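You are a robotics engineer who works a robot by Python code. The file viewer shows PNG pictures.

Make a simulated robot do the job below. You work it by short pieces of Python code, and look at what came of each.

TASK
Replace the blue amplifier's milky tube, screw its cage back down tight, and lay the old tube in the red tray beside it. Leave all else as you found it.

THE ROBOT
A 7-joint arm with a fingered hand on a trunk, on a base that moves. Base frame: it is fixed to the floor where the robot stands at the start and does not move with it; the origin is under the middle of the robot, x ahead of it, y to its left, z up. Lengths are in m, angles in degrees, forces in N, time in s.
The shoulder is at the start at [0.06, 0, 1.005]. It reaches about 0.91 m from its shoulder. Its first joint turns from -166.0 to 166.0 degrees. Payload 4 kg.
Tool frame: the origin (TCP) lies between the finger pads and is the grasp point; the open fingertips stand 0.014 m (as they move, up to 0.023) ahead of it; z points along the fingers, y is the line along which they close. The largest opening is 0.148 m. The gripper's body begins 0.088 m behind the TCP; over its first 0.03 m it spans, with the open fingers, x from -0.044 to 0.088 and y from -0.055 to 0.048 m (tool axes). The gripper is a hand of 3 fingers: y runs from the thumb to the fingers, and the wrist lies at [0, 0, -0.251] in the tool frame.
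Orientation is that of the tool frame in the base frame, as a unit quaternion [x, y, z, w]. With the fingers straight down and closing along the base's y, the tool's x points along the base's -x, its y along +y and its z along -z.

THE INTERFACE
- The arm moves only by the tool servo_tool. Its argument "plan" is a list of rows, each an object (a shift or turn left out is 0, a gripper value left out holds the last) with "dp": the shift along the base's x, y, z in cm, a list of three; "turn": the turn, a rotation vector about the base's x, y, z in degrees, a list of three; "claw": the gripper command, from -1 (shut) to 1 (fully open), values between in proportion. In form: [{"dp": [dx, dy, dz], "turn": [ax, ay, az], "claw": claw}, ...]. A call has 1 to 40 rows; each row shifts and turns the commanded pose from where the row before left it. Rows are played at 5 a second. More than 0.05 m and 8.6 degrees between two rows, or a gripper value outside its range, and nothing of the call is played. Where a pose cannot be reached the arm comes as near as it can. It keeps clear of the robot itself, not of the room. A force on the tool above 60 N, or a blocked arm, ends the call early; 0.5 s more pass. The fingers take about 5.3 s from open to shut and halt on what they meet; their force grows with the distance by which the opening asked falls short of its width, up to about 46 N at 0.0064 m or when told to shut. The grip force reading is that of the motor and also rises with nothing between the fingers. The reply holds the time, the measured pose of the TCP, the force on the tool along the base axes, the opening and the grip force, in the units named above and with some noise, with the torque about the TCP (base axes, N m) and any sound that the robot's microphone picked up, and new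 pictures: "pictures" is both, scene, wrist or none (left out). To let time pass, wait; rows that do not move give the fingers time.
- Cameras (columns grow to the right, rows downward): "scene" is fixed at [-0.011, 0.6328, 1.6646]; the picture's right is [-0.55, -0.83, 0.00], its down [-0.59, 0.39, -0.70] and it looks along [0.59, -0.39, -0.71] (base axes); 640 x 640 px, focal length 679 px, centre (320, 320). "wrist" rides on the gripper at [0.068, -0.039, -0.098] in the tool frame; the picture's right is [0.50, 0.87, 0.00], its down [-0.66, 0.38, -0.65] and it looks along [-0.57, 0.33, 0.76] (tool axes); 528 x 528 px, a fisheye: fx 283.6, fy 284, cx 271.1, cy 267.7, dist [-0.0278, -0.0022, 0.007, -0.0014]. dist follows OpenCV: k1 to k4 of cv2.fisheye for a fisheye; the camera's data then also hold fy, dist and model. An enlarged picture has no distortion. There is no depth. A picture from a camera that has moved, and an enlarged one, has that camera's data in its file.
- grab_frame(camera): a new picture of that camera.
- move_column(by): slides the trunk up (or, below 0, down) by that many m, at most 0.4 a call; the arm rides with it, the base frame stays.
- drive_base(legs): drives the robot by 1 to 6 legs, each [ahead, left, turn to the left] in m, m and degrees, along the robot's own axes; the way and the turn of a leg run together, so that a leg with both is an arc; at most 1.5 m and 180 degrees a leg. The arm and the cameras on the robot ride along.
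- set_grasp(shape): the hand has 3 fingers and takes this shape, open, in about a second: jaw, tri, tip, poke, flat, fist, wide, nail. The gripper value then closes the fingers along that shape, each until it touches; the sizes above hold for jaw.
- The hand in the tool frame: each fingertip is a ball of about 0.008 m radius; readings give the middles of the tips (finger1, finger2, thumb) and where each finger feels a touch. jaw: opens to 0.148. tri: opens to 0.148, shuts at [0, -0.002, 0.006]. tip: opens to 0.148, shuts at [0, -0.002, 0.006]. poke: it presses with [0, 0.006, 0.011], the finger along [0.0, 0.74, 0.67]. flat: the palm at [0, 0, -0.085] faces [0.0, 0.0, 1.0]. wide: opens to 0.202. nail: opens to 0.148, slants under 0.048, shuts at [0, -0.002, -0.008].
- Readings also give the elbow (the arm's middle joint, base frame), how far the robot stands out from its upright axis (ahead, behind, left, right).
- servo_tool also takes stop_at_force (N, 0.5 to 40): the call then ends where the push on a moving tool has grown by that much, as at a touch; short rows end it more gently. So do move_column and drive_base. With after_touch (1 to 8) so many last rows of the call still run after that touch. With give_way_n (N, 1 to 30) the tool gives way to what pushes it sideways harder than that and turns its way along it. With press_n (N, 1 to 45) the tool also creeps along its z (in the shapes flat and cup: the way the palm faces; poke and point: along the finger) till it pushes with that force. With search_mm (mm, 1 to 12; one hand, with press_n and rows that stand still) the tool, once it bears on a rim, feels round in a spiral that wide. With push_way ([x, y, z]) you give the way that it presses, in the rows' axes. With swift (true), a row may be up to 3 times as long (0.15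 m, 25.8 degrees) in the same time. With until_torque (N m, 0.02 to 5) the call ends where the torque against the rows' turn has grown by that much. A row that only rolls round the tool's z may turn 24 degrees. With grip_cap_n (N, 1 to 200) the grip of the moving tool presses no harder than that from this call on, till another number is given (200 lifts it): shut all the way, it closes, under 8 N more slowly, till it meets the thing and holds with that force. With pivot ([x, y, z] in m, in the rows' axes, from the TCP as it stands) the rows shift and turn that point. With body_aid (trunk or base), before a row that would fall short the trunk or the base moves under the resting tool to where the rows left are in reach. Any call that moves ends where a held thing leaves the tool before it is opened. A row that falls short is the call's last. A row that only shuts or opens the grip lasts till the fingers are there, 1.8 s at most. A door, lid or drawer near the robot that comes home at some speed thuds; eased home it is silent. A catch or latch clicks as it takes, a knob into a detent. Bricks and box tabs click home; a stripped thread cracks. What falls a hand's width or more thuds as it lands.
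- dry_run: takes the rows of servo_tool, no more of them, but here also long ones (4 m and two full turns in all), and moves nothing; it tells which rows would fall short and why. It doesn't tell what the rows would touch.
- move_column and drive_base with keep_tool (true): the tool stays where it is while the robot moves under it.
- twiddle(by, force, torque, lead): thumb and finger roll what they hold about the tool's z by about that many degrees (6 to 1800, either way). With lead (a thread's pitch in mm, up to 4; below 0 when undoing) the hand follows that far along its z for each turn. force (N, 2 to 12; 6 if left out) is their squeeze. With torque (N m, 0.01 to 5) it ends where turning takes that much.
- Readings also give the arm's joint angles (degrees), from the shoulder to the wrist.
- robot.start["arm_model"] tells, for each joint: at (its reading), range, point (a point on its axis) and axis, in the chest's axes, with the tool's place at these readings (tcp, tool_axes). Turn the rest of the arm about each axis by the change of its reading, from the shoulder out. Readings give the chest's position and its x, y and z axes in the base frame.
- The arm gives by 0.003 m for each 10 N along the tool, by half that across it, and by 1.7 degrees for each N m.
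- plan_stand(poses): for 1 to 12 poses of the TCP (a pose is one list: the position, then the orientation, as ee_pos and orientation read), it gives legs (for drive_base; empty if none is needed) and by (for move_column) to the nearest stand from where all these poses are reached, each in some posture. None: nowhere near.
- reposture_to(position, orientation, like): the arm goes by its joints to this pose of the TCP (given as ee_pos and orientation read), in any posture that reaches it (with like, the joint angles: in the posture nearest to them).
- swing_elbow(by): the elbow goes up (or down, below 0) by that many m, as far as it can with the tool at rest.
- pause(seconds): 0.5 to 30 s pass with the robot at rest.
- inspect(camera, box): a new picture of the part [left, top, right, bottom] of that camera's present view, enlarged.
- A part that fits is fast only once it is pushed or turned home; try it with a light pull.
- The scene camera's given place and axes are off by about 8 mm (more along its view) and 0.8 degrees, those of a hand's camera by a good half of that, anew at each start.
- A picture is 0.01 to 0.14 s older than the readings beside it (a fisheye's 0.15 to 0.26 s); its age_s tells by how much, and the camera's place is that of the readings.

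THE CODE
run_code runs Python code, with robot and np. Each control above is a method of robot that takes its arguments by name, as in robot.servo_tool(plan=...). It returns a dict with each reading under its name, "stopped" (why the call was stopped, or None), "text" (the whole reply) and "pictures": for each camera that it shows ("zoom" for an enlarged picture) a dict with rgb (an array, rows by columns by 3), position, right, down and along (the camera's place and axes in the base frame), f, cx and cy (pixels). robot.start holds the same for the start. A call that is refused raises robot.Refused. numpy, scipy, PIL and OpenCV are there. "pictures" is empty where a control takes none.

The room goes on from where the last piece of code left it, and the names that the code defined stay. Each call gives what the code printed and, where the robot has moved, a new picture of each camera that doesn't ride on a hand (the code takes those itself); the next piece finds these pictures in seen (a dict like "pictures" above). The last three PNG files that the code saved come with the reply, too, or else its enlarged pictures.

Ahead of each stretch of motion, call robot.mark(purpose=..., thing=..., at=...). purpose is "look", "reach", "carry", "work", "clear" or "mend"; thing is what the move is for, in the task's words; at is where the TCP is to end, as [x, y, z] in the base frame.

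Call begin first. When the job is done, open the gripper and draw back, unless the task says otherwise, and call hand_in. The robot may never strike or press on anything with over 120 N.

Request:
begin()

```text
The code runs in /workdir/runs/start0.
time: 0.0
ee_pos: [0.2874, 0.1483, 1.1573]
orientation: [0.0, 1.0, 0.0, 0.0]
wrist_force: [-0.1, 0.4, 0.9]
wrist_torque: [-0.02, -0.01, 0.02]
opening: 0.1478
finger_force: 0.0
shape: jaw
fingertips: [[0.0704, 0.0405, 0.0059], [-0.0711, 0.0407, 0.0058], [0.0, -0.0826, 0.0054]]
joint angles: [-31.6, -14.0, 1.2, 98.2, 0.3, 95.8, -57.2]
elbow: [0.0194, -0.0246, 1.341]
trunk travel left (down, up): [-0.44, 0.15]
robot x, y, heading: [-0.0003, 0.0014, 0.0]
stands out: [0.37, 0.285, 0.331, 0.261]
chest position: [0.0005, 0.0002, 1.0057]
chest axes: [[1.0, 0.0, 0.0], [0.0, 1.0, -0.0001], [0.0, 0.0001, 1.0]]
at 0 s; pictures: scene
```

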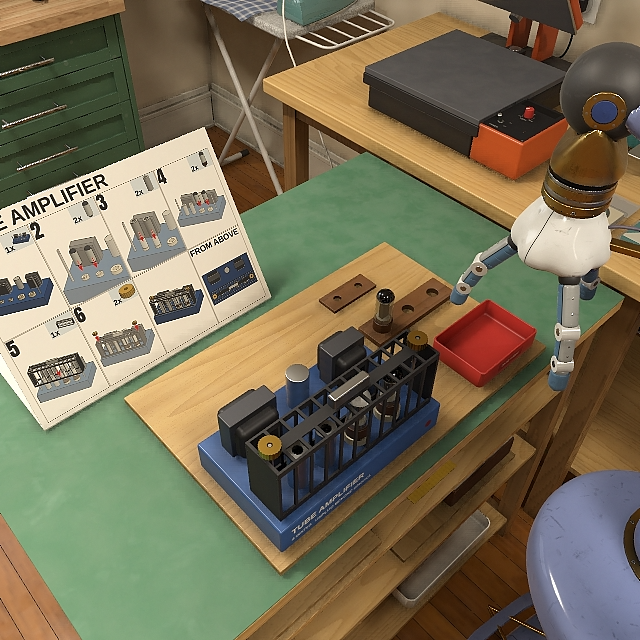

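```python
import numpy as np, cv2
from PIL import Image
print(robot.start.keys())
print(robot.start['pictures']['scene'].keys())
for k,v in robot.start['pictures']['scene'].items():
    if k!='rgb': print(k,v)
print(robot.start['arm_model'])
r1=robot.inspect(camera='scene', box=[190,290,460,560])
r2=robot.inspect(camera='scene', box=[0,140,290,430])
r3=robot.inspect(camera='scene', box=[310,230,550,470])
```

```text
dict_keys(['stopped', 'text', 'time', 'ee_pos', 'orientation', 'wrist_force', 'wrist_torque', 'opening', 'finger_force', 'shape', 'fingertips', 'joint angles', 'elbow', 'trunk travel left (down, up)', 'robot x, y, heading', 'stands out', 'chest position', 'chest axes', 'pictures', 'arm_model'])
dict_keys(['position', 'right', 'down', 'along', 'f', 'cx', 'cy', 'age_s', 'rgb'])
position [-0.011   0.6328  1.6646]
right [-0.5532 -0.8331  0.    ]
down [-0.5909  0.3924 -0.7049]
along [ 0.5872 -0.3899 -0.7093]
f 679.4
cx 320.0
cy 320.0
age_s 0.059
{'at': [-31.61, -14.01, 1.15, 98.22, 0.28, 95.79, -57.23], 'range': [[-164.0, 164.0], [-84.0, 118.0], [-147.0, 147.0], [2.0, 147.0], [-164.0, 164.0], [-115.0, 115.0], [-172.0, 172.0]], 'point': [[0.06, -0.0001, -0.1617], [0.06, -0.0001, 0.0002], [0.0392, -0.0129, 0.0982], [0.0204, -0.0236, 0.3356], [0.1038, 0.0302, 0.3824], [0.2878, 0.1486, 0.4045], [0.2878, 0.1486, 0.3345]], 'axis': [[0.0, 0.0001, -1.0], [-0.5242, 0.8516, 0.0001], [-0.2061, -0.127, 0.9703], [-0.5407, 0.8412, -0.0048], [0.8367, 0.5384, 0.1008], [-0.5411, 0.8409, 0.0001], [-0.0001, 0.0, -1.0]], 'slides': [False, False, False, False, False, False, False], 'tcp': [0.2878, 0.1486, 0.1539], 'tool_axes': [[-1.0, 0.0001, 0.0001], [0.0001, 1.0, 0.0], [-0.0001, 0.0, -1.0]]}
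at 0 s; pictures: 002_zoom.png, 003_zoom.png, 004_zoom.png
```

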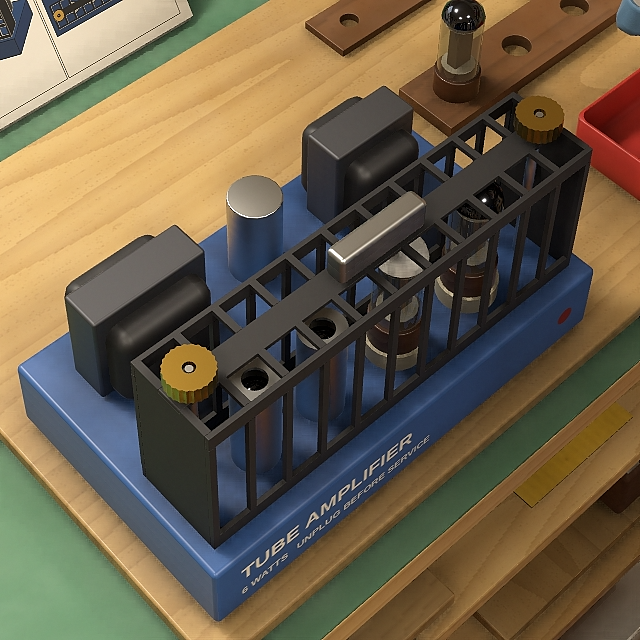

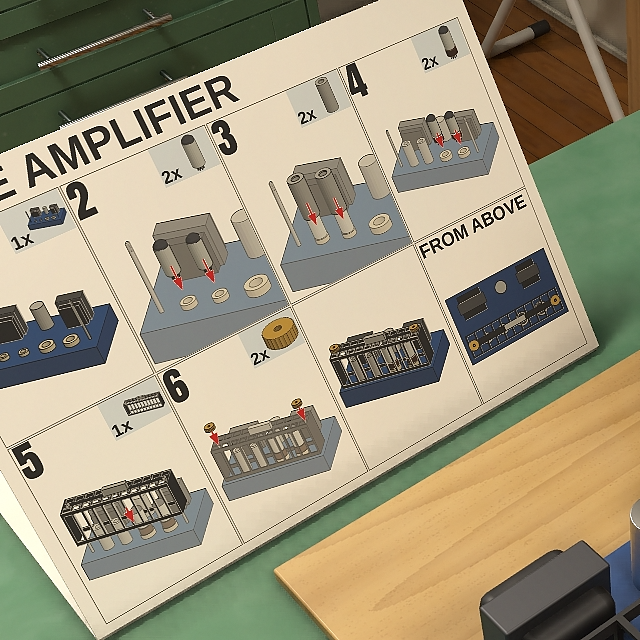

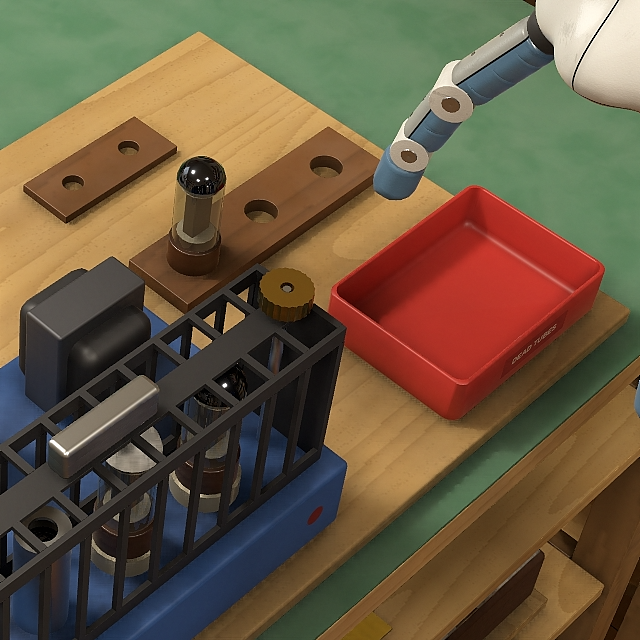

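```python
r1=robot.inspect(camera='scene', box=[325,360,435,470])
r2=robot.inspect(camera='scene', box=[345,255,455,365])
w=robot.grab_frame(camera='wrist')
for n,r in (('a',r1),('b',r2)):
    Image.fromarray(r['pictures']['zoom']['rgb']).save(n+'.png')
Image.fromarray(w['pictures']['wrist']['rgb']).save('w.png')
print({k:v for k,v in w['pictures']['wrist'].items() if k!='rgb'})
print({k:v for k,v in r1['pictures']['zoom'].items() if k!='rgb'})
```

```text
{'position': array([0.2199, 0.1109, 1.2548]), 'right': array([-4.997e-01,  8.662e-01, -1.000e-04]), 'down': array([0.6556, 0.3782, 0.6535]), 'along': array([ 0.5661,  0.3265, -0.7569]), 'f': 283.6, 'cx': 271.1, 'cy': 267.7, 'fy': 284.0, 'dist': array([-0.0278, -0.0022,  0.007 , -0.0014]), 'model': 'fisheye', 'age_s': 0.166}
{'position': array([-0.011 ,  0.6328,  1.6646]), 'right': array([-0.5532, -0.8331,  0.    ]), 'down': array([-0.5909,  0.3924, -0.7049]), 'along': array([ 0.5872, -0.3899, -0.7093]), 'f': 3953.0, 'cx': -29.1, 'cy': -232.7, 'age_s': 0.059}
at 0 s; pictures: a.png, b.png, w.png
```

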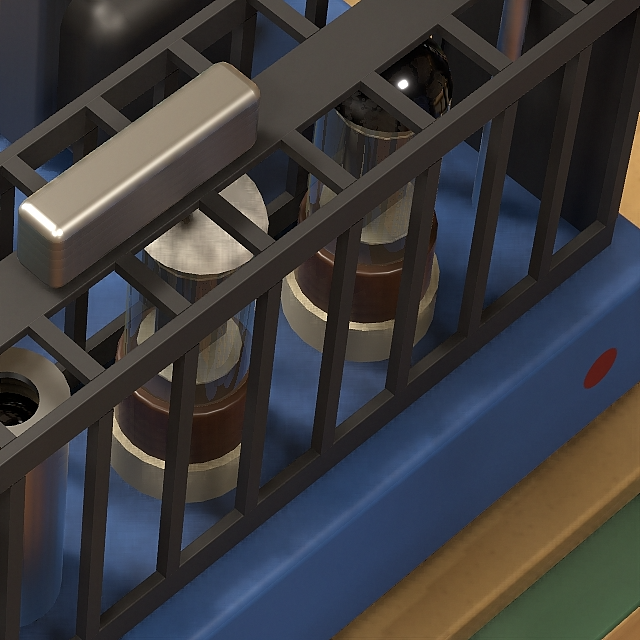

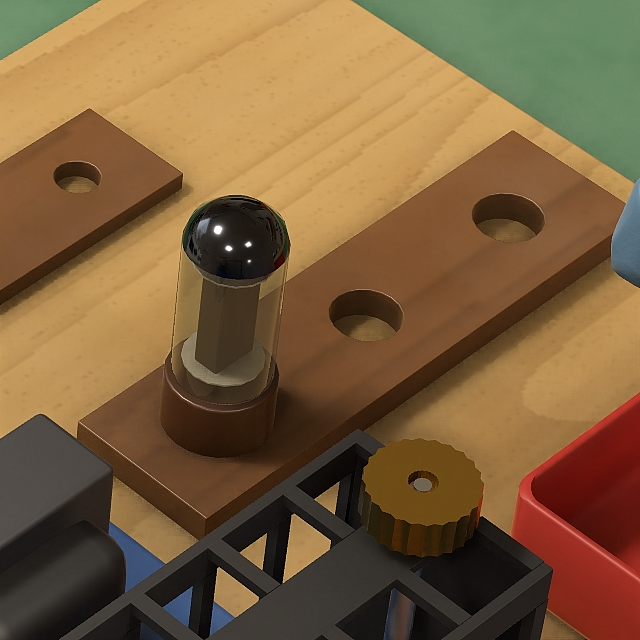

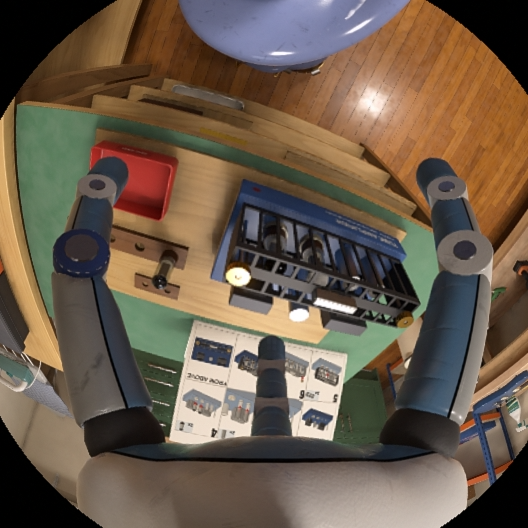

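```python
P={}
def zoom(name,cam,box):
    r=robot.inspect(camera=cam, box=box)
    p=r['pictures']['zoom']; P[name]=p
    Image.fromarray(p['rgb']).save(name+'.png')
    return p
zoom('w1','wrist',[200,170,330,330])
zoom('w2','wrist',[300,210,430,340])
zoom('w3','wrist',[80,130,250,310])
for n in ('w1','w2','w3'): print({k:v for k,v in P[n].items() if k!='rgb'},P[n]['rgb'].shape)
```

```text
{'position': array([0.2199, 0.1109, 1.2548]), 'right': array([-4.997e-01,  8.662e-01, -1.000e-04]), 'down': array([0.6556, 0.3782, 0.6535]), 'along': array([ 0.5661,  0.3265, -0.7569]), 'f': 884.1, 'cx': 285.0, 'cy': 325.7, 'age_s': 0.166} (528, 528, 3)
{'position': array([0.2199, 0.1109, 1.2548]), 'right': array([-4.997e-01,  8.662e-01, -1.000e-04]), 'down': array([0.6556, 0.3782, 0.6535]), 'along': array([ 0.5661,  0.3265, -0.7569]), 'f': 959.6, 'cx': -98.6, 'cy': 233.8, 'age_s': 0.166} (528, 528, 3)
{'position': array([0.2199, 0.1109, 1.2548]), 'right': array([-4.997e-01,  8.662e-01, -1.000e-04]), 'down': array([0.6556, 0.3782, 0.6535]), 'along': array([ 0.5661,  0.3265, -0.7569]), 'f': 627.6, 'cx': 575.0, 'cy': 413.7, 'age_s': 0.166} (528, 528, 3)
at 0 s; pictures: w1.png, w2.png, w3.png
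```

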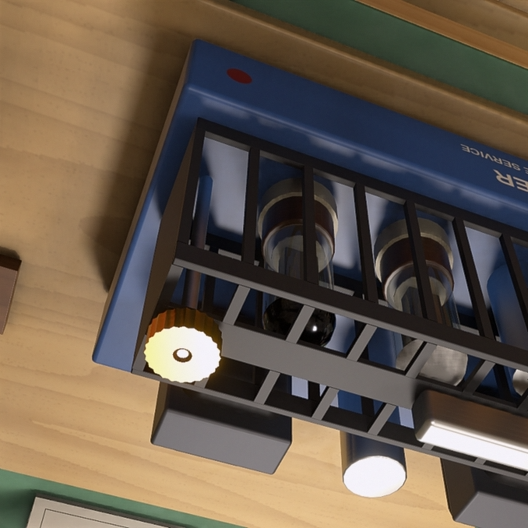

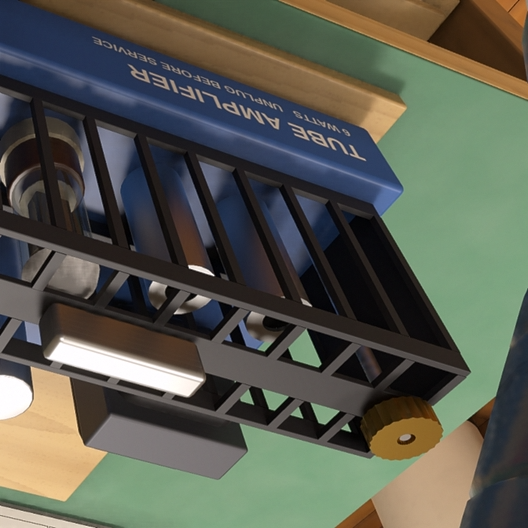

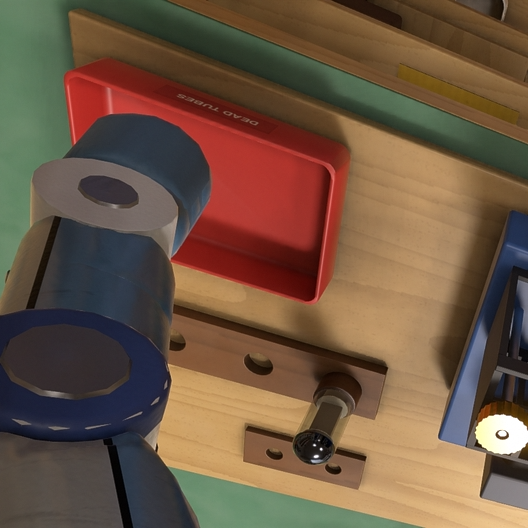

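```python
P['a']=r1['pictures']['zoom']; P['b']=r2['pictures']['zoom']
zoom('s1','scene',[190,290,460,560])
zoom('s3','scene',[310,230,550,470])
zoom('c','scene',[225,410,335,520])
def ray(p,uv):
    if isinstance(p,str): p=P[p]
    u,v=uv
    if p.get('model')=='fisheye':
        K=np.array([[p['f'],0,p['cx']],[0,p['fy'],p['cy']],[0,0,1]])
        x,y=cv2.fisheye.undistortPoints(np.array([[[u,v]]],float),K,np.array(p['dist']))[0,0]
    else:
        x=(u-p['cx'])/p['f']; y=(v-p['cy'])/p['f']
    d=x*np.array(p['right'])+y*np.array(p['down'])+np.array(p['along'])
    return np.array(p['position']),d/np.linalg.norm(d)
def tri(*obs):
    A=np.zeros((3,3));b=np.zeros(3);rs=[]
    for n,uv in obs:
        o,d=ray(n,uv);M=np.eye(3)-np.outer(d,d);A+=M;b+=M@o;rs.append((o,M))
    X=np.linalg.solve(A,b)
    return X.round(4),[round(float(np.linalg.norm(M@(X-o)))*1000,1) for o,M in rs]
def onz(n,uv,z):
    o,d=ray(n,uv);return (o+d*(z-o[2])/d[2]).round(4)
def proj(p,X):
    if isinstance(p,str): p=P[p]
    d=np.array(X)-np.array(p['position'])
    c=np.array([d@np.array(p['right']),d@np.array(p['down']),d@np.array(p['along'])])
    if p.get('model')=='fisheye':
        K=np.array([[p['f'],0,p['cx']],[0,p['fy'],p['cy']],[0,0,1]])
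        return cv2.fisheye.distortPoints(np.array([[c[:2]/c[2]]]),K,np.array(p['dist']))[0,0]
    return np.array([p['cx']+p['f']*c[0]/c[2],p['cy']+p['f']*c[1]/c[2]])
print('nutR',tri(('b',(422,482)),('w1',(182,355))))
print('nutL',tri(('s1',(189,367)),('w2',(405,438))))
print('cap',tri(('s1',(254,196)),('w1',(374,476))))
print('cage FR top',tri(('b',(551,570)),('w1',(174,262))))
print('cage FL top',tri(('s1',(210,440)),('w2',(469,372))))
print('cage FR bot',tri(('a',(611,243)),('w1',(198,118))))
print('lamp',tri(('a',(600,369)),('w1',(239,76))))
print('hole2',tri(('b',(366,315)),('w3',(259,364))))
print('holeS',tri(('b',(77,177)),('w3',(274,454))))
print('board FL',tri(('s1',(224,665)),('w2',(407,108))))
print('board FR',tri(('s3',(630,308)),('w3',(68,11))))
```

```text
nutR (array([0.4281, 0.188 , 1.0167]), [0.8, 0.8])
nutL (array([0.3874, 0.4364, 1.0214]), [0.0, 0.0])
cap (array([0.5043, 0.3278, 0.9617]), [0.1, 0.1])
cage FR top (array([0.4014, 0.1708, 1.0018]), [1.2, 1.2])
cage FL top (array([0.356 , 0.4445, 1.0071]), [0.3, 0.3])
cage FR bot (array([0.4015, 0.1709, 0.8965]), [0.0, 0.0])
lamp (array([0.3868, 0.1824, 0.8697]), [0.5, 0.5])
hole2 (array([0.6064, 0.0406, 0.8453]), [1.0, 1.0])
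holeS (array([0.706 , 0.0743, 0.843 ]), [1.5, 1.5])
board FL (array([0.3239, 0.4633, 0.8498]), [0.2, 0.2])
board FR (array([ 0.4257, -0.1181,  0.8176]), [1.5, 1.5])
at 0 s; pictures: s1.png, s3.png, c.png
```

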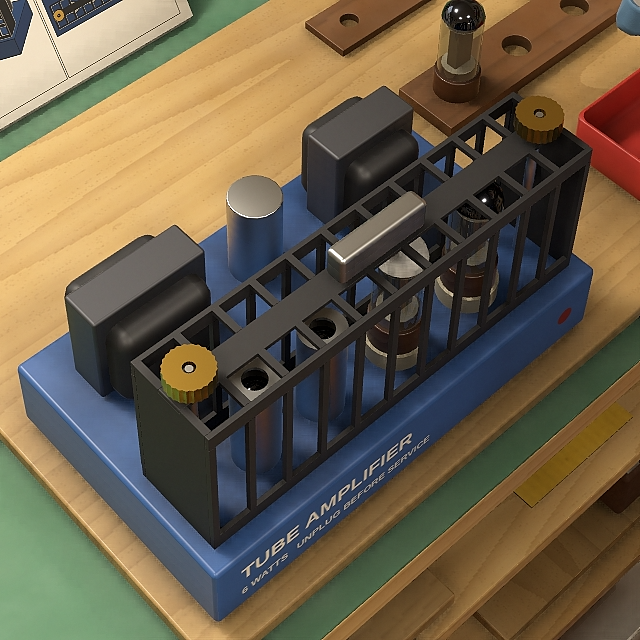

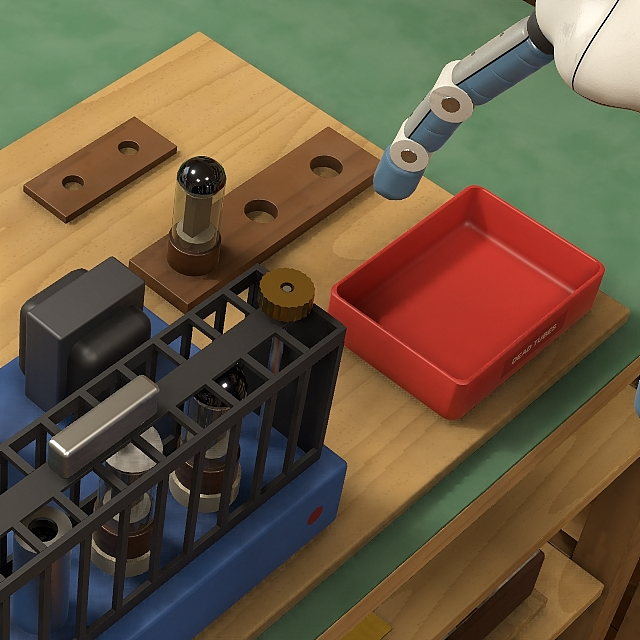

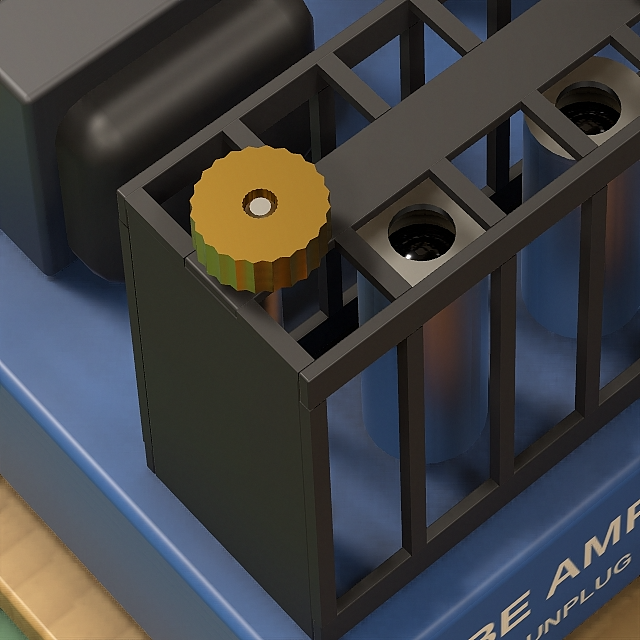

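```python
from scipy.spatial.transform import Rotation as Rot
from PIL import ImageDraw
S=robot.start
def tips(s):
    R=Rot.from_quat(s['orientation']).as_matrix()
    return [np.array(s['ee_pos'])+R@np.array(t) for t in s['fingertips']]
def circ(d,p,X,r,col='red'):
    c=proj(p,X); o=np.array(p['position']); v=np.array(X)-o; v/=np.linalg.norm(v)
    a=np.cross(v,[0,0,1.]);a/=np.linalg.norm(a);b=np.cross(v,a)
    pts=[tuple(proj(p,X+r*(a*np.cos(t)+b*np.sin(t)))) for t in np.linspace(0,2*np.pi,40)]
    d.line(pts,fill=col); d.ellipse([c[0]-2,c[1]-2,c[0]+2,c[1]+2],fill=col)
def zq(name,cam,box):
    r=robot.inspect(camera=cam, box=[int(round(b)) for b in box]); p=r['pictures']['zoom']; P[name]=p; return p
P['W0']=w['pictures']['wrist']; P['S0']=S['pictures']['scene']
ims=[]
for cam,full,h in (('wrist','W0',45),('scene','S0',53)):
    row=[]
    for i,X in enumerate(tips(S)):
        c=proj(full,X); 
        c=np.minimum(c,(640 if cam=='scene' else 528)-h)
        p=zq(f'{cam}tip{i}',cam,[c[0]-h,c[1]-h,c[0]+h,c[1]+h])
        im=Image.fromarray(p['rgb']); d=ImageDraw.Draw(im); circ(d,p,X,0.008)
        row.append(np.array(im))
    Image.fromarray(np.hstack(row)).save(cam+'tips.png')
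print(w.keys())
```

```text
dict_keys(['stopped', 'text', 'taken', 'pictures'])
at 0 s; pictures: wristtips.png, scenetips.png
```

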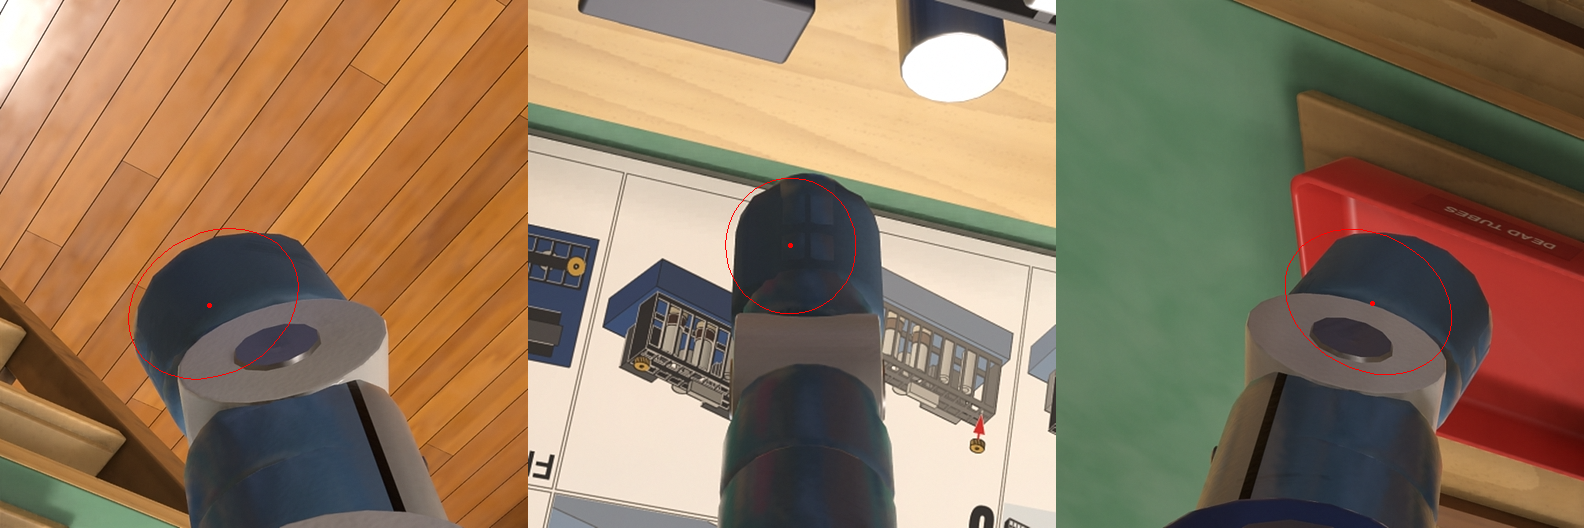

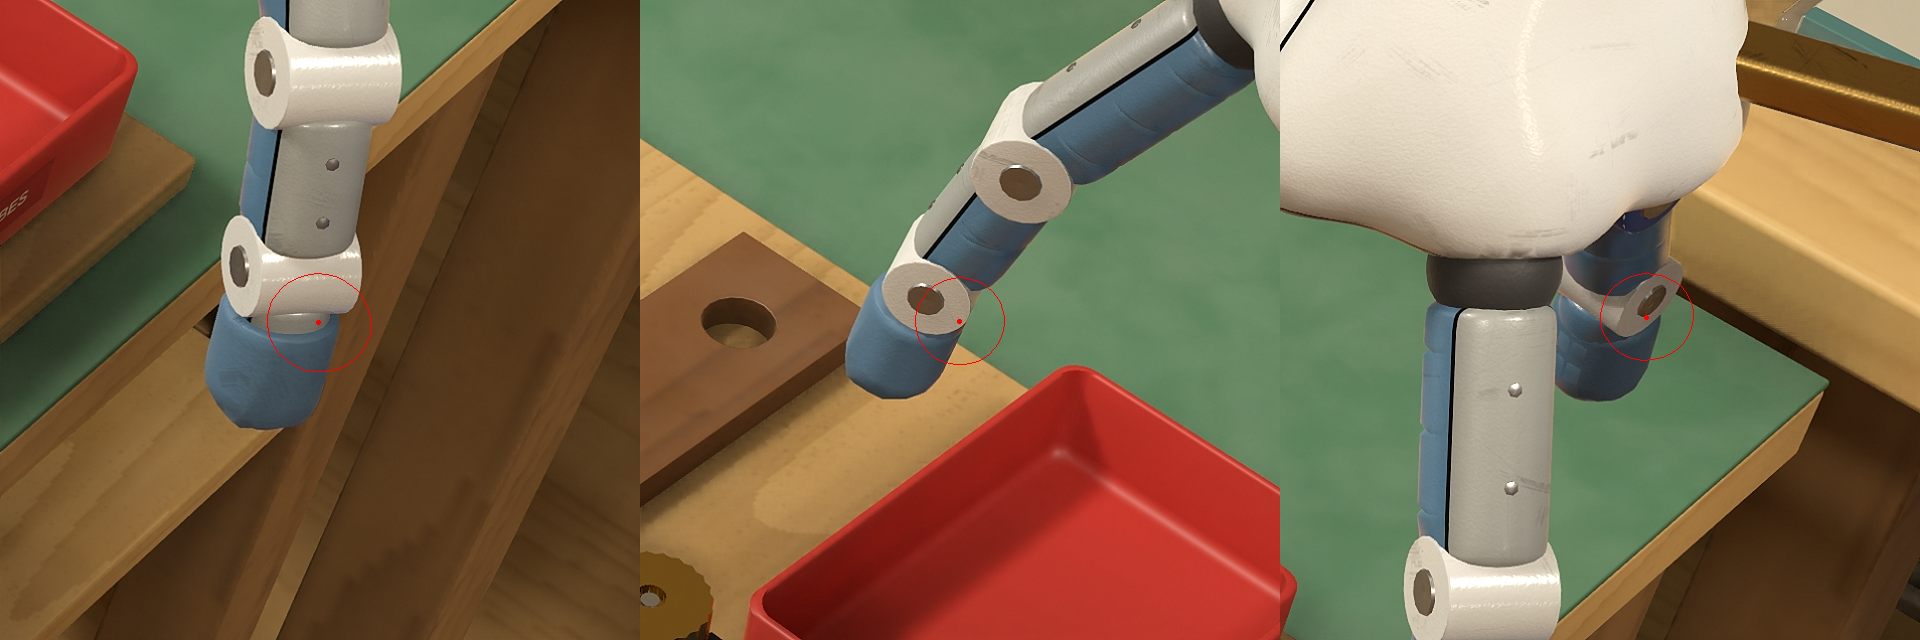

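```python
from scipy.optimize import least_squares
CAL={'scene':np.zeros(6),'wrist':np.zeros(6)}
def kind(p): return 'scene' if p['rgb'].shape[0]==640 else 'wrist'
def corr(p,cal=None):
    if isinstance(p,str): p=P[p]
    c=(cal or CAL)[kind(p)]
    R=np.array([p['right'],p['down'],p['along']]).T
    R2=R@Rot.from_rotvec(c[3:]).as_matrix()
    q=dict(p); q['position']=np.array(p['position'])+R@c[:3]; q['right'],q['down'],q['along']=R2.T
    return q
OBS={
'nutR':[('b',(422,482)),('w1',(182,355))],
'nutL':[('c',(260,204)),('w2',(405,438))],
'cap':[('s1',(254,196)),('w1',(374,476))],
'cFRt':[('b',(551,570)),('w1',(174,259))],
'cFLt':[('c',(311,381)),('w2',(470,371))],
'cBRt':[('b',(358,429)),('w1',(131,372))],
'cFRb':[('a',(611,243)),('w1',(198,118))],
'lamp':[('a',(600,369)),('w1',(239,76))],
'hole2':[('b',(366,315)),('w3',(259,364))],
'rackFL':[('b',(205,520)),('w3',(387,374))],
'rackBL':[('b',(78,425)),('w3',(376,419))],
'holeS':[('b',(77,177)),('w3',(274,454))],
'holeS2':[('s3',(73,183)),('w3',(333,469))],
'boardFR':[('s3',(630,308)),('w3',(68,13))],
}
ZG=[['nutR','nutL'],['cFRt','cFLt','cBRt'],['hole2','rackFL','rackBL'],['holeS','holeS2']]
VG=[['cFRt','cFRb']]
T0=tips(S)
KN=[('scenetip0',(265,375),T0[0],1.0),('scenetip1',(255,352),T0[1],1.0),('scenetip2',(323,355),T0[2],1.0),
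    ('wristtip0',(228,310),T0[0],1.0),('wristtip1',(278,245),T0[1],1.0),('wristtip2',(344,310),T0[2],1.0)]
PT={}
def BA(verbose=True):
    names=list(OBS)
    x0=np.concatenate([CAL['scene'],CAL['wrist']]+[tri(*[(corr(a),b) for a,b in OBS[n]])[0] for n in names])
    def rr(p,uv,X):
        o,d=ray(p,uv); v=X-o; L=v@d; e=v-L*d
        return e,L
    def f(x,rep=False):
        cal={'scene':x[:6],'wrist':x[6:12]}; X=dict(zip(names,x[12:].reshape(-1,3))); r=[]
        cc={}
        def C(n):
            if n not in cc: cc[n]=corr(n,cal)
            return cc[n]
        r+=list(x[:3]/[.006,.006,.01])+list(x[3:6]/np.radians(.6))+list(x[6:9]/[.003,.003,.005])+list(x[9:12]/np.radians(.35))
        for n in names:
            es=[]
            for pn,uv in OBS[n]:
                e,L=rr(C(pn),uv,X[n]); r+=list(e/np.hypot(0.0004,L*(0.0003 if kind(P[pn])=='scene' else 0.0012))); es.append(round(np.linalg.norm(e)*1000,1))
            if rep: print(n,X[n].round(4),[float(e) for e in es])
        for pn,uv,Xk,s in KN:
            e,L=rr(C(pn),uv,Xk); r+=list(e/(s*1e-3))
            if rep: print(pn,(e*1000).round(1))
        for g in ZG:
            for n in g[1:]: r.append((X[n][2]-X[g[0]][2])/0.0002)
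        for a,b in VG: r+=list((X[a]-X[b])[:2]/0.0003)
        return np.array(r)
    s=least_squares(f,x0,x_scale=0.001)
    CAL['scene']=s.x[:6];CAL['wrist']=s.x[6:12]; PT.update(dict(zip(names,s.x[12:].reshape(-1,3))))
    cov=np.linalg.inv(s.jac.T@s.jac); sd=np.sqrt(np.diag(cov))
    if verbose:
        f(s.x,True)
        for i,k in enumerate(CAL): print(k,(CAL[k][:3]*1000).round(1),np.degrees(CAL[k][3:]).round(2),'sd',(sd[6*i:6*i+3]*1000).round(1),np.degrees(sd[6*i+3:6*i+6]).round(2))
        print('cost',s.cost,'sd first pt',(sd[12:15]*1000).round(1))
BA()
def Z(n,uv,z): return onz(corr(n),uv,z)
def T(*obs): return tri(*[(corr(a),b) for a,b in obs])
zb=PT['boardFR'][2]
print('board',[Z('S0',uv,zb) for uv in [(124,398),(385,242),(281,569),(546,345)]])
```

```text
nutR [0.4179 0.1809 1.0309] [0.1, 0.0]
nutL [0.381  0.4205 1.0309] [0.0, 0.0]
cap [0.4925 0.315  0.9758] [0.2, 0.3]
cFRt [0.3916 0.1642 1.017 ] [0.2, 0.3]
cFLt [0.3506 0.4283 1.017 ] [0.0, 0.1]
cBRt [0.4479 0.1727 1.017 ] [0.2, 0.2]
cFRb [0.3916 0.1642 0.9174] [0.3, 0.4]
lamp [0.3776 0.1751 0.8916] [0.2, 0.3]
hole2 [0.5845 0.0412 0.8724] [0.1, 0.1]
rackFL [0.5456 0.1282 0.8724] [0.3, 0.7]
rackBL [0.5938 0.1357 0.8724] [0.1, 0.2]
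holeS [0.6808 0.0727 0.8682] [0.1, 0.3]
holeS2 [0.6732 0.122  0.8682] [0.2, 0.5]
boardFR [ 0.4055 -0.0984  0.8631] [0.1, 0.1]
scenetip0 [ 0.2 -0.3  0.3]
scenetip1 [-0.8 -0.5 -0.2]
scenetip2 [0.4 0.2 0. ]
wristtip0 [ 0.6 -0.1 -0.1]
wristtip1 [-0.2  0.3 -0. ]
wristtip2 [-0.  -0.1  0. ]
scene [ 7.6 -3.5 16.9] [ 0.17  0.52 -0.34] sd [3.1 2.7 5. ] [0.21 0.24 0.21]
wrist [-1.8 -0.3 -1.3] [ 0.   -0.16 -0.14] sd [0.8 0.8 0.9] [0.22 0.2  0.19]
cost 6.534540568387501 sd first pt [1.5 0.9 1.7]
board [array([0.6732, 0.5042, 0.8631]), array([ 0.7555, -0.0435,  0.8631]), array([0.3233, 0.4471, 0.8631]), array([ 0.4065, -0.099 ,  0.8631])]
at 0 s; pictures: none, as the robot has not moved
```

```python
R0=Rot.from_quat([0,1,0,0])
def Ry(yaw): return Rot.from_euler('z',yaw,degrees=True)*R0
q=list(Ry(-81.3).as_quat())
poses=[[0.418,0.181,1.03],[0.381,0.4205,1.03],[0.40,0.30,1.17],[0.60,0.33,1.13],[0.60,0.33,0.975],[0.681,0.073,0.885],[0.575,0.10,0.92],[0.47,-0.02,0.90]]
print(robot.plan_stand(poses=[p+q for p in poses])['text'])
for p in poses: print(p,robot.plan_stand(poses=[p+q])['text'])
print('amp top corners',[Z('s1',uv,0.917) for uv in [(19,367),(214,581),(594,266)]])
print('transf',[Z('s1',uv,0.985) for uv in [(65,297),(175,226),(205,254),(95,325),(310,133),(386,87),(413,112),(337,160)]])
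print('tray',[Z('s3',uv,0.895) for uv in [(330,290),(474,184),(607,266),(460,388)]])
print('sign',[Z('S0',uv,0.85) for uv in [(45,430),(271,296)]])
zoom('d','scene',[90,290,200,400]);zoom('e','scene',[165,150,275,260]);zoom('f','scene',[100,265,160,325]);
```

```text
legs: [[0.075, 0.15, 0.0]]
by: 0.1
[0.418, 0.181, 1.03] legs: []
by: 0.0
[0.381, 0.4205, 1.03] legs: [[0.075, 0.075, 0.0]]
by: 0.0
[0.4, 0.3, 1.17] legs: [[0.075, 0.0, 0.0]]
by: 0.1
[0.6, 0.33, 1.13] legs: [[0.075, 0.225, 0.0]]
by: 0.1
[0.6, 0.33, 0.975] legs: [[0.075, 0.15, 0.0]]
by: 0.1
[0.681, 0.073, 0.885] legs: [[0.075, 0.075, 0.0]]
by: 0.1
[0.575, 0.1, 0.92] legs: []
by: 0.1
[0.47, -0.02, 0.9] legs: []
by: 0.0
amp top corners [array([0.5023, 0.4617, 0.917 ]), array([0.3364, 0.4381, 0.917 ]), array([0.3828, 0.1523, 0.917 ])]
transf [array([0.4816, 0.437 , 0.985 ]), array([0.4913, 0.3658, 0.985 ]), array([0.4662, 0.3622, 0.985 ]), array([0.4576, 0.4325, 0.985 ]), array([0.5082, 0.2675, 0.985 ]), array([0.5143, 0.2101, 0.985 ]), array([0.4895, 0.2088, 0.985 ]), array([0.4829, 0.2663, 0.985 ])]
tray [array([0.4944, 0.0658, 0.895 ]), array([ 0.5147, -0.0671,  0.895 ]), array([ 0.4201, -0.0836,  0.895 ]), array([0.3983, 0.0543, 0.895 ])]
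sign [array([0.6914, 0.6192, 0.85  ]), array([0.7569, 0.2033, 0.85  ])]
at 0 s; pictures: scene, d.png, e.png, f.png
```

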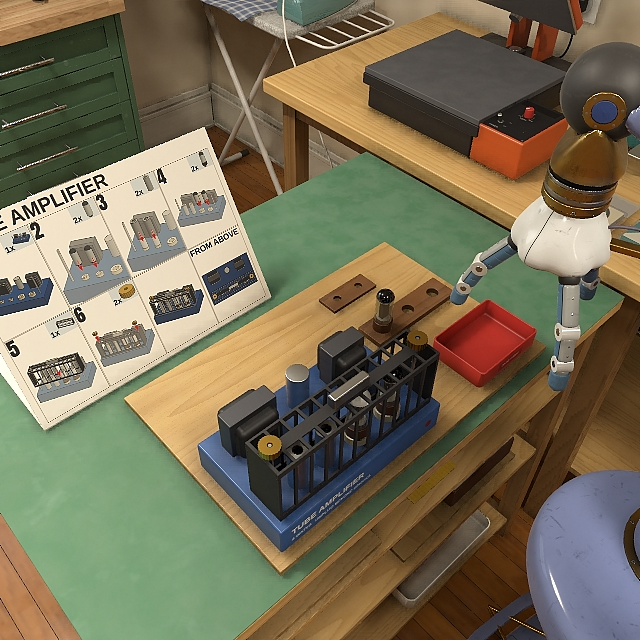

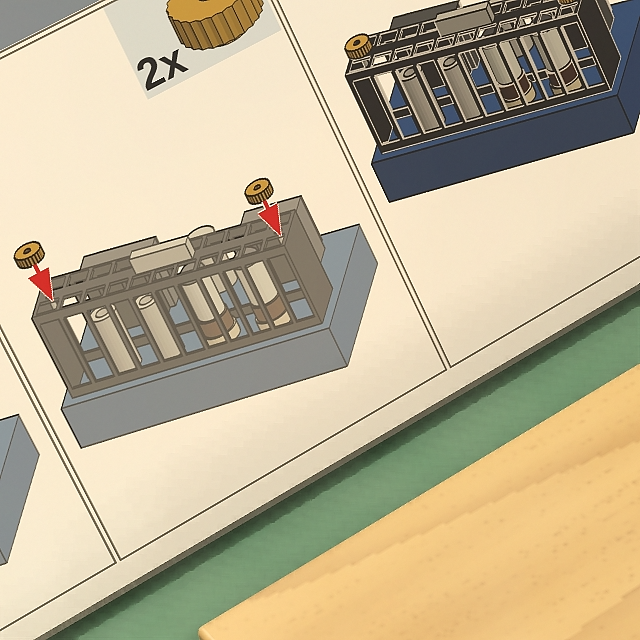

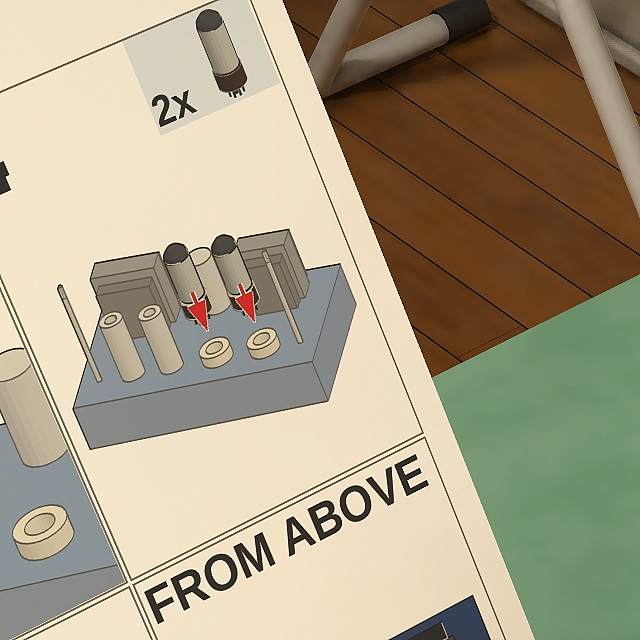

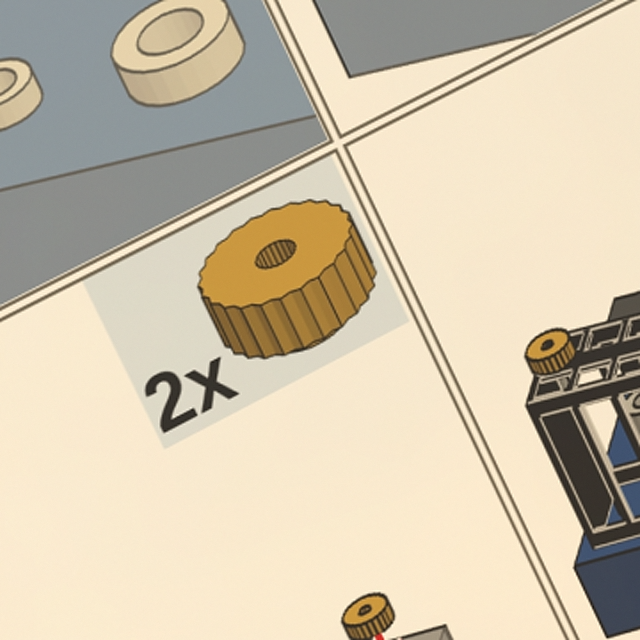

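```python
AM=robot.start['arm_model']
at=np.array(AM['at']);rng=np.array(AM['range']);pts=np.array(AM['point']);axs=np.array(AM['axis'])
def fk(qd):
    R=np.eye(3);t=np.zeros(3);J=[]
    for i in range(7):
        J.append(R@pts[i]+t)
        Ri=Rot.from_rotvec(axs[i]/np.linalg.norm(axs[i])*np.radians(qd[i]-at[i])).as_matrix()
        t=t+R@(pts[i]-Ri@pts[i]);R=R@Ri
    return R@np.array(AM['tcp'])+t,R@np.array(AM['tool_axes']).T,J
def ik(p,Rm,chest,head=0,q0=at):
    H=Rot.from_euler('z',head,degrees=True)
    pc=H.inv().apply(np.array(p)-chest);Rc=(H.inv()*Rm).as_matrix()
    def f(qd):
        a,b,_=fk(qd);return np.concatenate([(a-pc)*1000,np.degrees(Rot.from_matrix(b@Rc.T).as_rotvec())*3,(qd-q0)*0.002])
    s=least_squares(f,np.clip(q0,rng[:,0]+.1,rng[:,1]-.1),bounds=(rng[:,0],rng[:,1]))
    return s.x.round(0),round(float(np.linalg.norm(s.fun[:6])),1)
for ch,hd in (([0,0,1.15],0),([0,0.18,1.15],0),([0,0.2,1.15],8.7)):
    print(ch,hd)
    for p in poses: print('  ',p,*ik(p,Ry(-81.3),np.array(ch),hd))
zoom('g','scene',[380,400,640,640]);zoom('h','wrist',[140,0,430,170]);
print([Z('S0',uv,0.85) for uv in [(235,640),(622,305),(450,455)]])
```

```text
[0, 0, 1.15] 0
   [0.418, 0.181, 1.03] [-39.  17. -14. 114.   5.  50.  13.] 0.0
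   [0.381, 0.4205, 1.03] [-62.  37. -14.  82.   9.  62.  37.] 0.0
   [0.4, 0.3, 1.17] [-47.  17.  -7.  87.   2.  76.  31.] 0.0
   [0.6, 0.33, 1.13] [-30.  64.   9.  13.  -8. 102.  24.] 5.6
   [0.6, 0.33, 0.975] [-36.  61. -11.  45.  10.  74.  19.] 0.0
   [0.681, 0.073, 0.885] [-12.  66. -13.  52.  13.  63.  -8.] 0.0
   [0.575, 0.1, 0.92] [-23.  46. -18.  88.  17.  49. -10.] 0.0
   [0.47, -0.02, 0.9] [-14.  35. -20. 116.  21.  32. -30.] 0.0
[0, 0.18, 1.15] 0
   [0.418, 0.181, 1.03] [-19.  11. -20. 123.   5.  47. -13.] 0.0
   [0.381, 0.4205, 1.03] [-47.  17. -12. 114.   4.  50.  24.] 0.0
   [0.4, 0.3, 1.17] [-25.   1.  -6. 107.   0.  72.  11.] 0.0
   [0.6, 0.33, 1.13] [-23.  38. -15.  61.   9.  82.   2.] 0.0
   [0.6, 0.33, 0.975] [-25.  46. -16.  76.  14.  60.  -2.] 0.0
   [0.681, 0.073, 0.885] [  5.  68. -12.  49.  12.  64. -24.] 0.0
   [0.575, 0.1, 0.92] [ -3.  46. -18.  89.  17.  48. -30.] 0.0
   [0.47, -0.02, 0.9] [ 11.  40. -19. 106.  20.  37. -51.] 0.0
[0, 0.2, 1.15] 8.7
   [0.418, 0.181, 1.03] [-10.  12. -26. 122.   7.  47. -20.] 0.0
   [0.381, 0.4205, 1.03] [-38.  15. -15. 117.   5.  49.  20.] 0.0
   [0.4, 0.3, 1.17] [-18.  -0. -12. 109.  -0.  72.   6.] 0.0
   [0.6, 0.33, 1.13] [-14.  37. -17.  63.  11.  81.  -2.] 0.0
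   [0.6, 0.33, 0.975] [-15.  45. -19.  78.  16.  59.  -6.] 0.0
   [0.681, 0.073, 0.885] [ 16.  69. -12.  46.  13.  66. -26.] 0.0
   [0.575, 0.1, 0.92] [  7.  47. -20.  87.  19.  49. -34.] 0.0
   [0.47, -0.02, 0.9] [ 22.  42. -20. 102.  21.  40. -55.] 0.0
[array([0.2861, 0.5315, 0.85  ]), array([ 0.4074, -0.292 ,  0.85  ]), array([0.3395, 0.1606, 0.85  ])]
at 0 s; pictures: g.png, h.png
```

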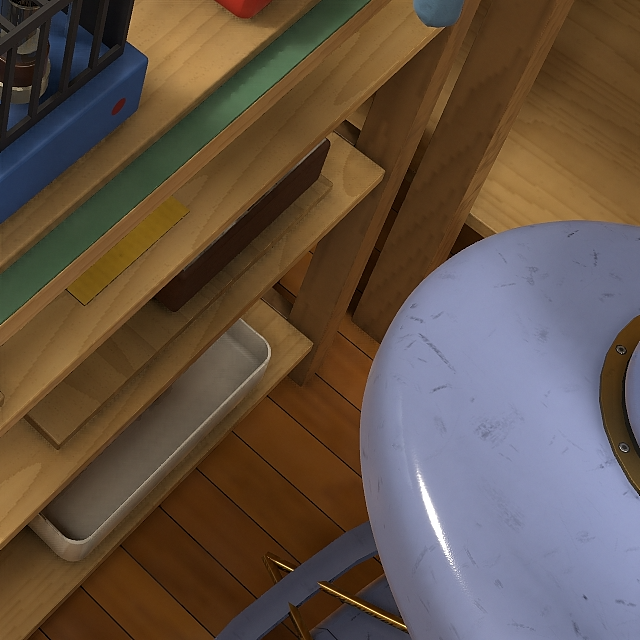

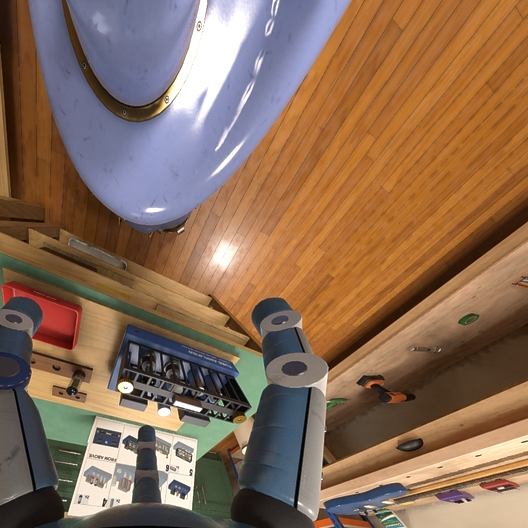

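```python
robot.mark(purpose='reach',thing="the cage's right thumb nut",at=[0.418,0.181,1.03])
r=robot.drive_base(legs=[[0,0.15,0]]);print(r['text'])
r=robot.move_column(by=0.12,keep_tool=True);print(r['text'])
LAST=r
def grab(name,cam):
    p=robot.grab_frame(camera=cam)['pictures'][cam];P[name]=p;Image.fromarray(p['rgb']).save(name+'.png');return p
p=grab('W1','wrist');print({k:v for k,v in p.items() if k!='rgb'})
p=robot.grab_frame(camera='scene')['pictures']['scene'];P['S1']=p;print({k:v for k,v in p.items() if k!='rgb'})
```

```text
time: 1.9
ee_pos: [0.2879, 0.3032, 1.1581]
orientation: [0.0, 1.0, 0.0, 0.0]
wrist_force: [-0.2, 1.1, -0.1]
wrist_torque: [-0.05, 0.01, 0.03]
opening: 0.1478
finger_force: 0.2
shape: jaw
fingertips: [[0.0704, 0.0405, 0.0059], [-0.0711, 0.0407, 0.0058], [0.0, -0.0826, 0.0054]]
joint angles: [-31.6, -14.0, 1.2, 98.2, 0.3, 95.8, -57.2]
elbow: [0.0225, 0.1337, 1.3403]
trunk travel left (down, up): [-0.44, 0.15]
robot x, y, heading: [-0.0024, 0.1528, 0.1]
stands out: [0.37, 0.285, 0.332, 0.267]
chest position: [0.0006, 0.1543, 1.0042]
chest axes: [[1.0, -0.0001, 0.0], [0.0001, 1.0, -0.0005], [0.0, 0.0005, 1.0]]
time: 4.2
ee_pos: [0.2871, 0.3039, 1.1565]
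orientation: [0.0, 1.0, 0.0, 0.0]
wrist_force: [1.1, -0.2, 0.0]
wrist_torque: [-0.01, 0.0, -0.03]
opening: 0.1478
finger_force: 0.1
shape: jaw
fingertips: [[0.0704, 0.0405, 0.0059], [-0.0711, 0.0407, 0.0058], [0.0, -0.0826, 0.0054]]
joint angles: [-32.0, -14.5, 1.0, 119.9, 0.2, 74.7, -57.1]
elbow: [0.0187, 0.1316, 1.4589]
trunk travel left (down, up): [-0.56, 0.03]
robot x, y, heading: [-0.0024, 0.1524, 0.1]
stands out: [0.371, 0.285, 0.331, 0.266]
chest position: [-0.0008, 0.1548, 1.1232]
chest axes: [[1.0, -0.0001, 0.0], [0.0001, 1.0, -0.0001], [0.0, 0.0001, 1.0]]
{'position': array([0.22  , 0.2651, 1.2549]), 'right': array([-0.5   ,  0.866 ,  0.0011]), 'down': array([0.6566, 0.3782, 0.6526]), 'along': array([ 0.5647,  0.327 , -0.7577]), 'f': 283.6, 'cx': 271.1, 'cy': 267.7, 'fy': 284.0, 'dist': array([-0.0278, -0.0022,  0.007 , -0.0014]), 'model': 'fisheye', 'age_s': 0.18}
{'position': array([-0.011 ,  0.6328,  1.6646]), 'right': array([-0.5532, -0.8331,  0.    ]), 'down': array([-0.5909,  0.3924, -0.7049]), 'along': array([ 0.5872, -0.3899, -0.7093]), 'f': 679.4, 'cx': 320.0, 'cy': 320.0, 'age_s': 0.073}
at 4 s; pictures: scene, W1.png
```

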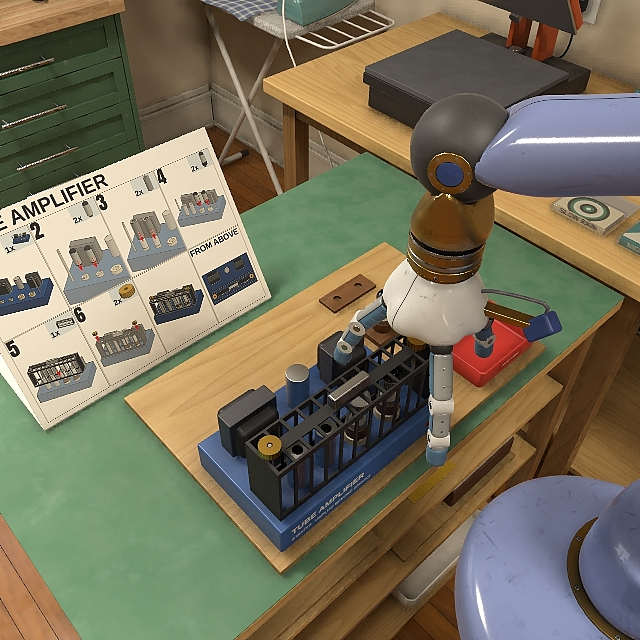

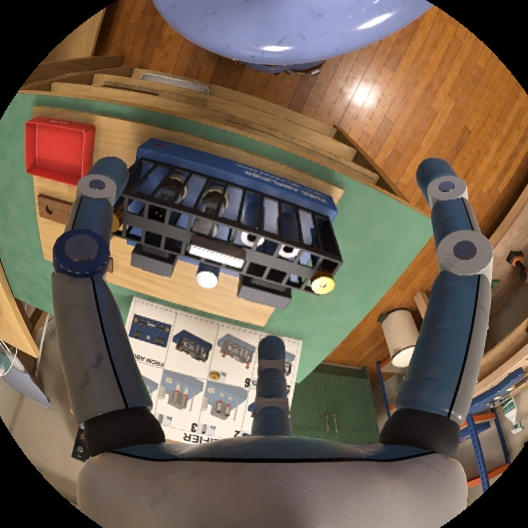

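```python
for i in range(3):
    p=robot.grab_frame(camera='wrist')['pictures']['wrist'];print(p['position'],p['right'])
print(LAST['ee_pos'],LAST['orientation'])
def tiles(tag,cam,items,h=None,cols=3,save=None,mark=True):
    full=robot.grab_frame(camera=cam)['pictures'][cam]; N=full['rgb'].shape[0]
    h=h or (22 if cam=='wrist' else 27); out=[]
    for n,X in items:
        c=proj(corr(full),X); c=np.clip(c,h,N-h)
        p=zq(tag+n,cam,[c[0]-h,c[1]-h,c[0]+h,c[1]+h])
        im=Image.fromarray(p['rgb']);d=ImageDraw.Draw(im);u=proj(corr(p),X)
        if mark:
            for a,b in ((4,12),(-12,-4)):
                d.line([u[0]+a,u[1],u[0]+b,u[1]],fill='lime');d.line([u[0],u[1]+a,u[0],u[1]+b],fill='lime')
        d.text((4,4),f'{tag+n} ({u[0]:.0f},{u[1]:.0f})',fill='lime');out.append(np.array(im));print(tag+n,u.round(0))
    cols=min(cols,len(out))
    while len(out)%cols: out.append(np.zeros_like(out[0]))
    Image.fromarray(np.vstack([np.hstack(out[i:i+cols]) for i in range(0,len(out),cols)])).save((save or tag)+'.png')
tiles('A','wrist',[(n,PT[n]) for n in ('nutL','cap','cFLt','cFRb','boardFR','lamp')])
T1=tips(LAST)
tiles('B','scene',[(f't{i}',T1[i]) for i in range(3)],h=53)
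```

```text
[0.22   0.2651 1.2549] [-0.5     0.866   0.0011]
[0.22   0.2651 1.2549] [-0.5     0.866   0.0011]
[0.22   0.2651 1.2549] [-0.5     0.866   0.0011]
[0.2871, 0.3039, 1.1565] [0.0, 1.0, 0.0, 0.0]
AnutL [258. 265.]
Acap [272. 262.]
AcFLt [255. 266.]
AcFRb [286. 286.]
AboardFR [268. 440.]
Alamp [284. 288.]
Bt0 [320. 318.]
Bt1 [320. 318.]
Bt2 [319. 318.]
at 4 s; pictures: A.png, B.png
```

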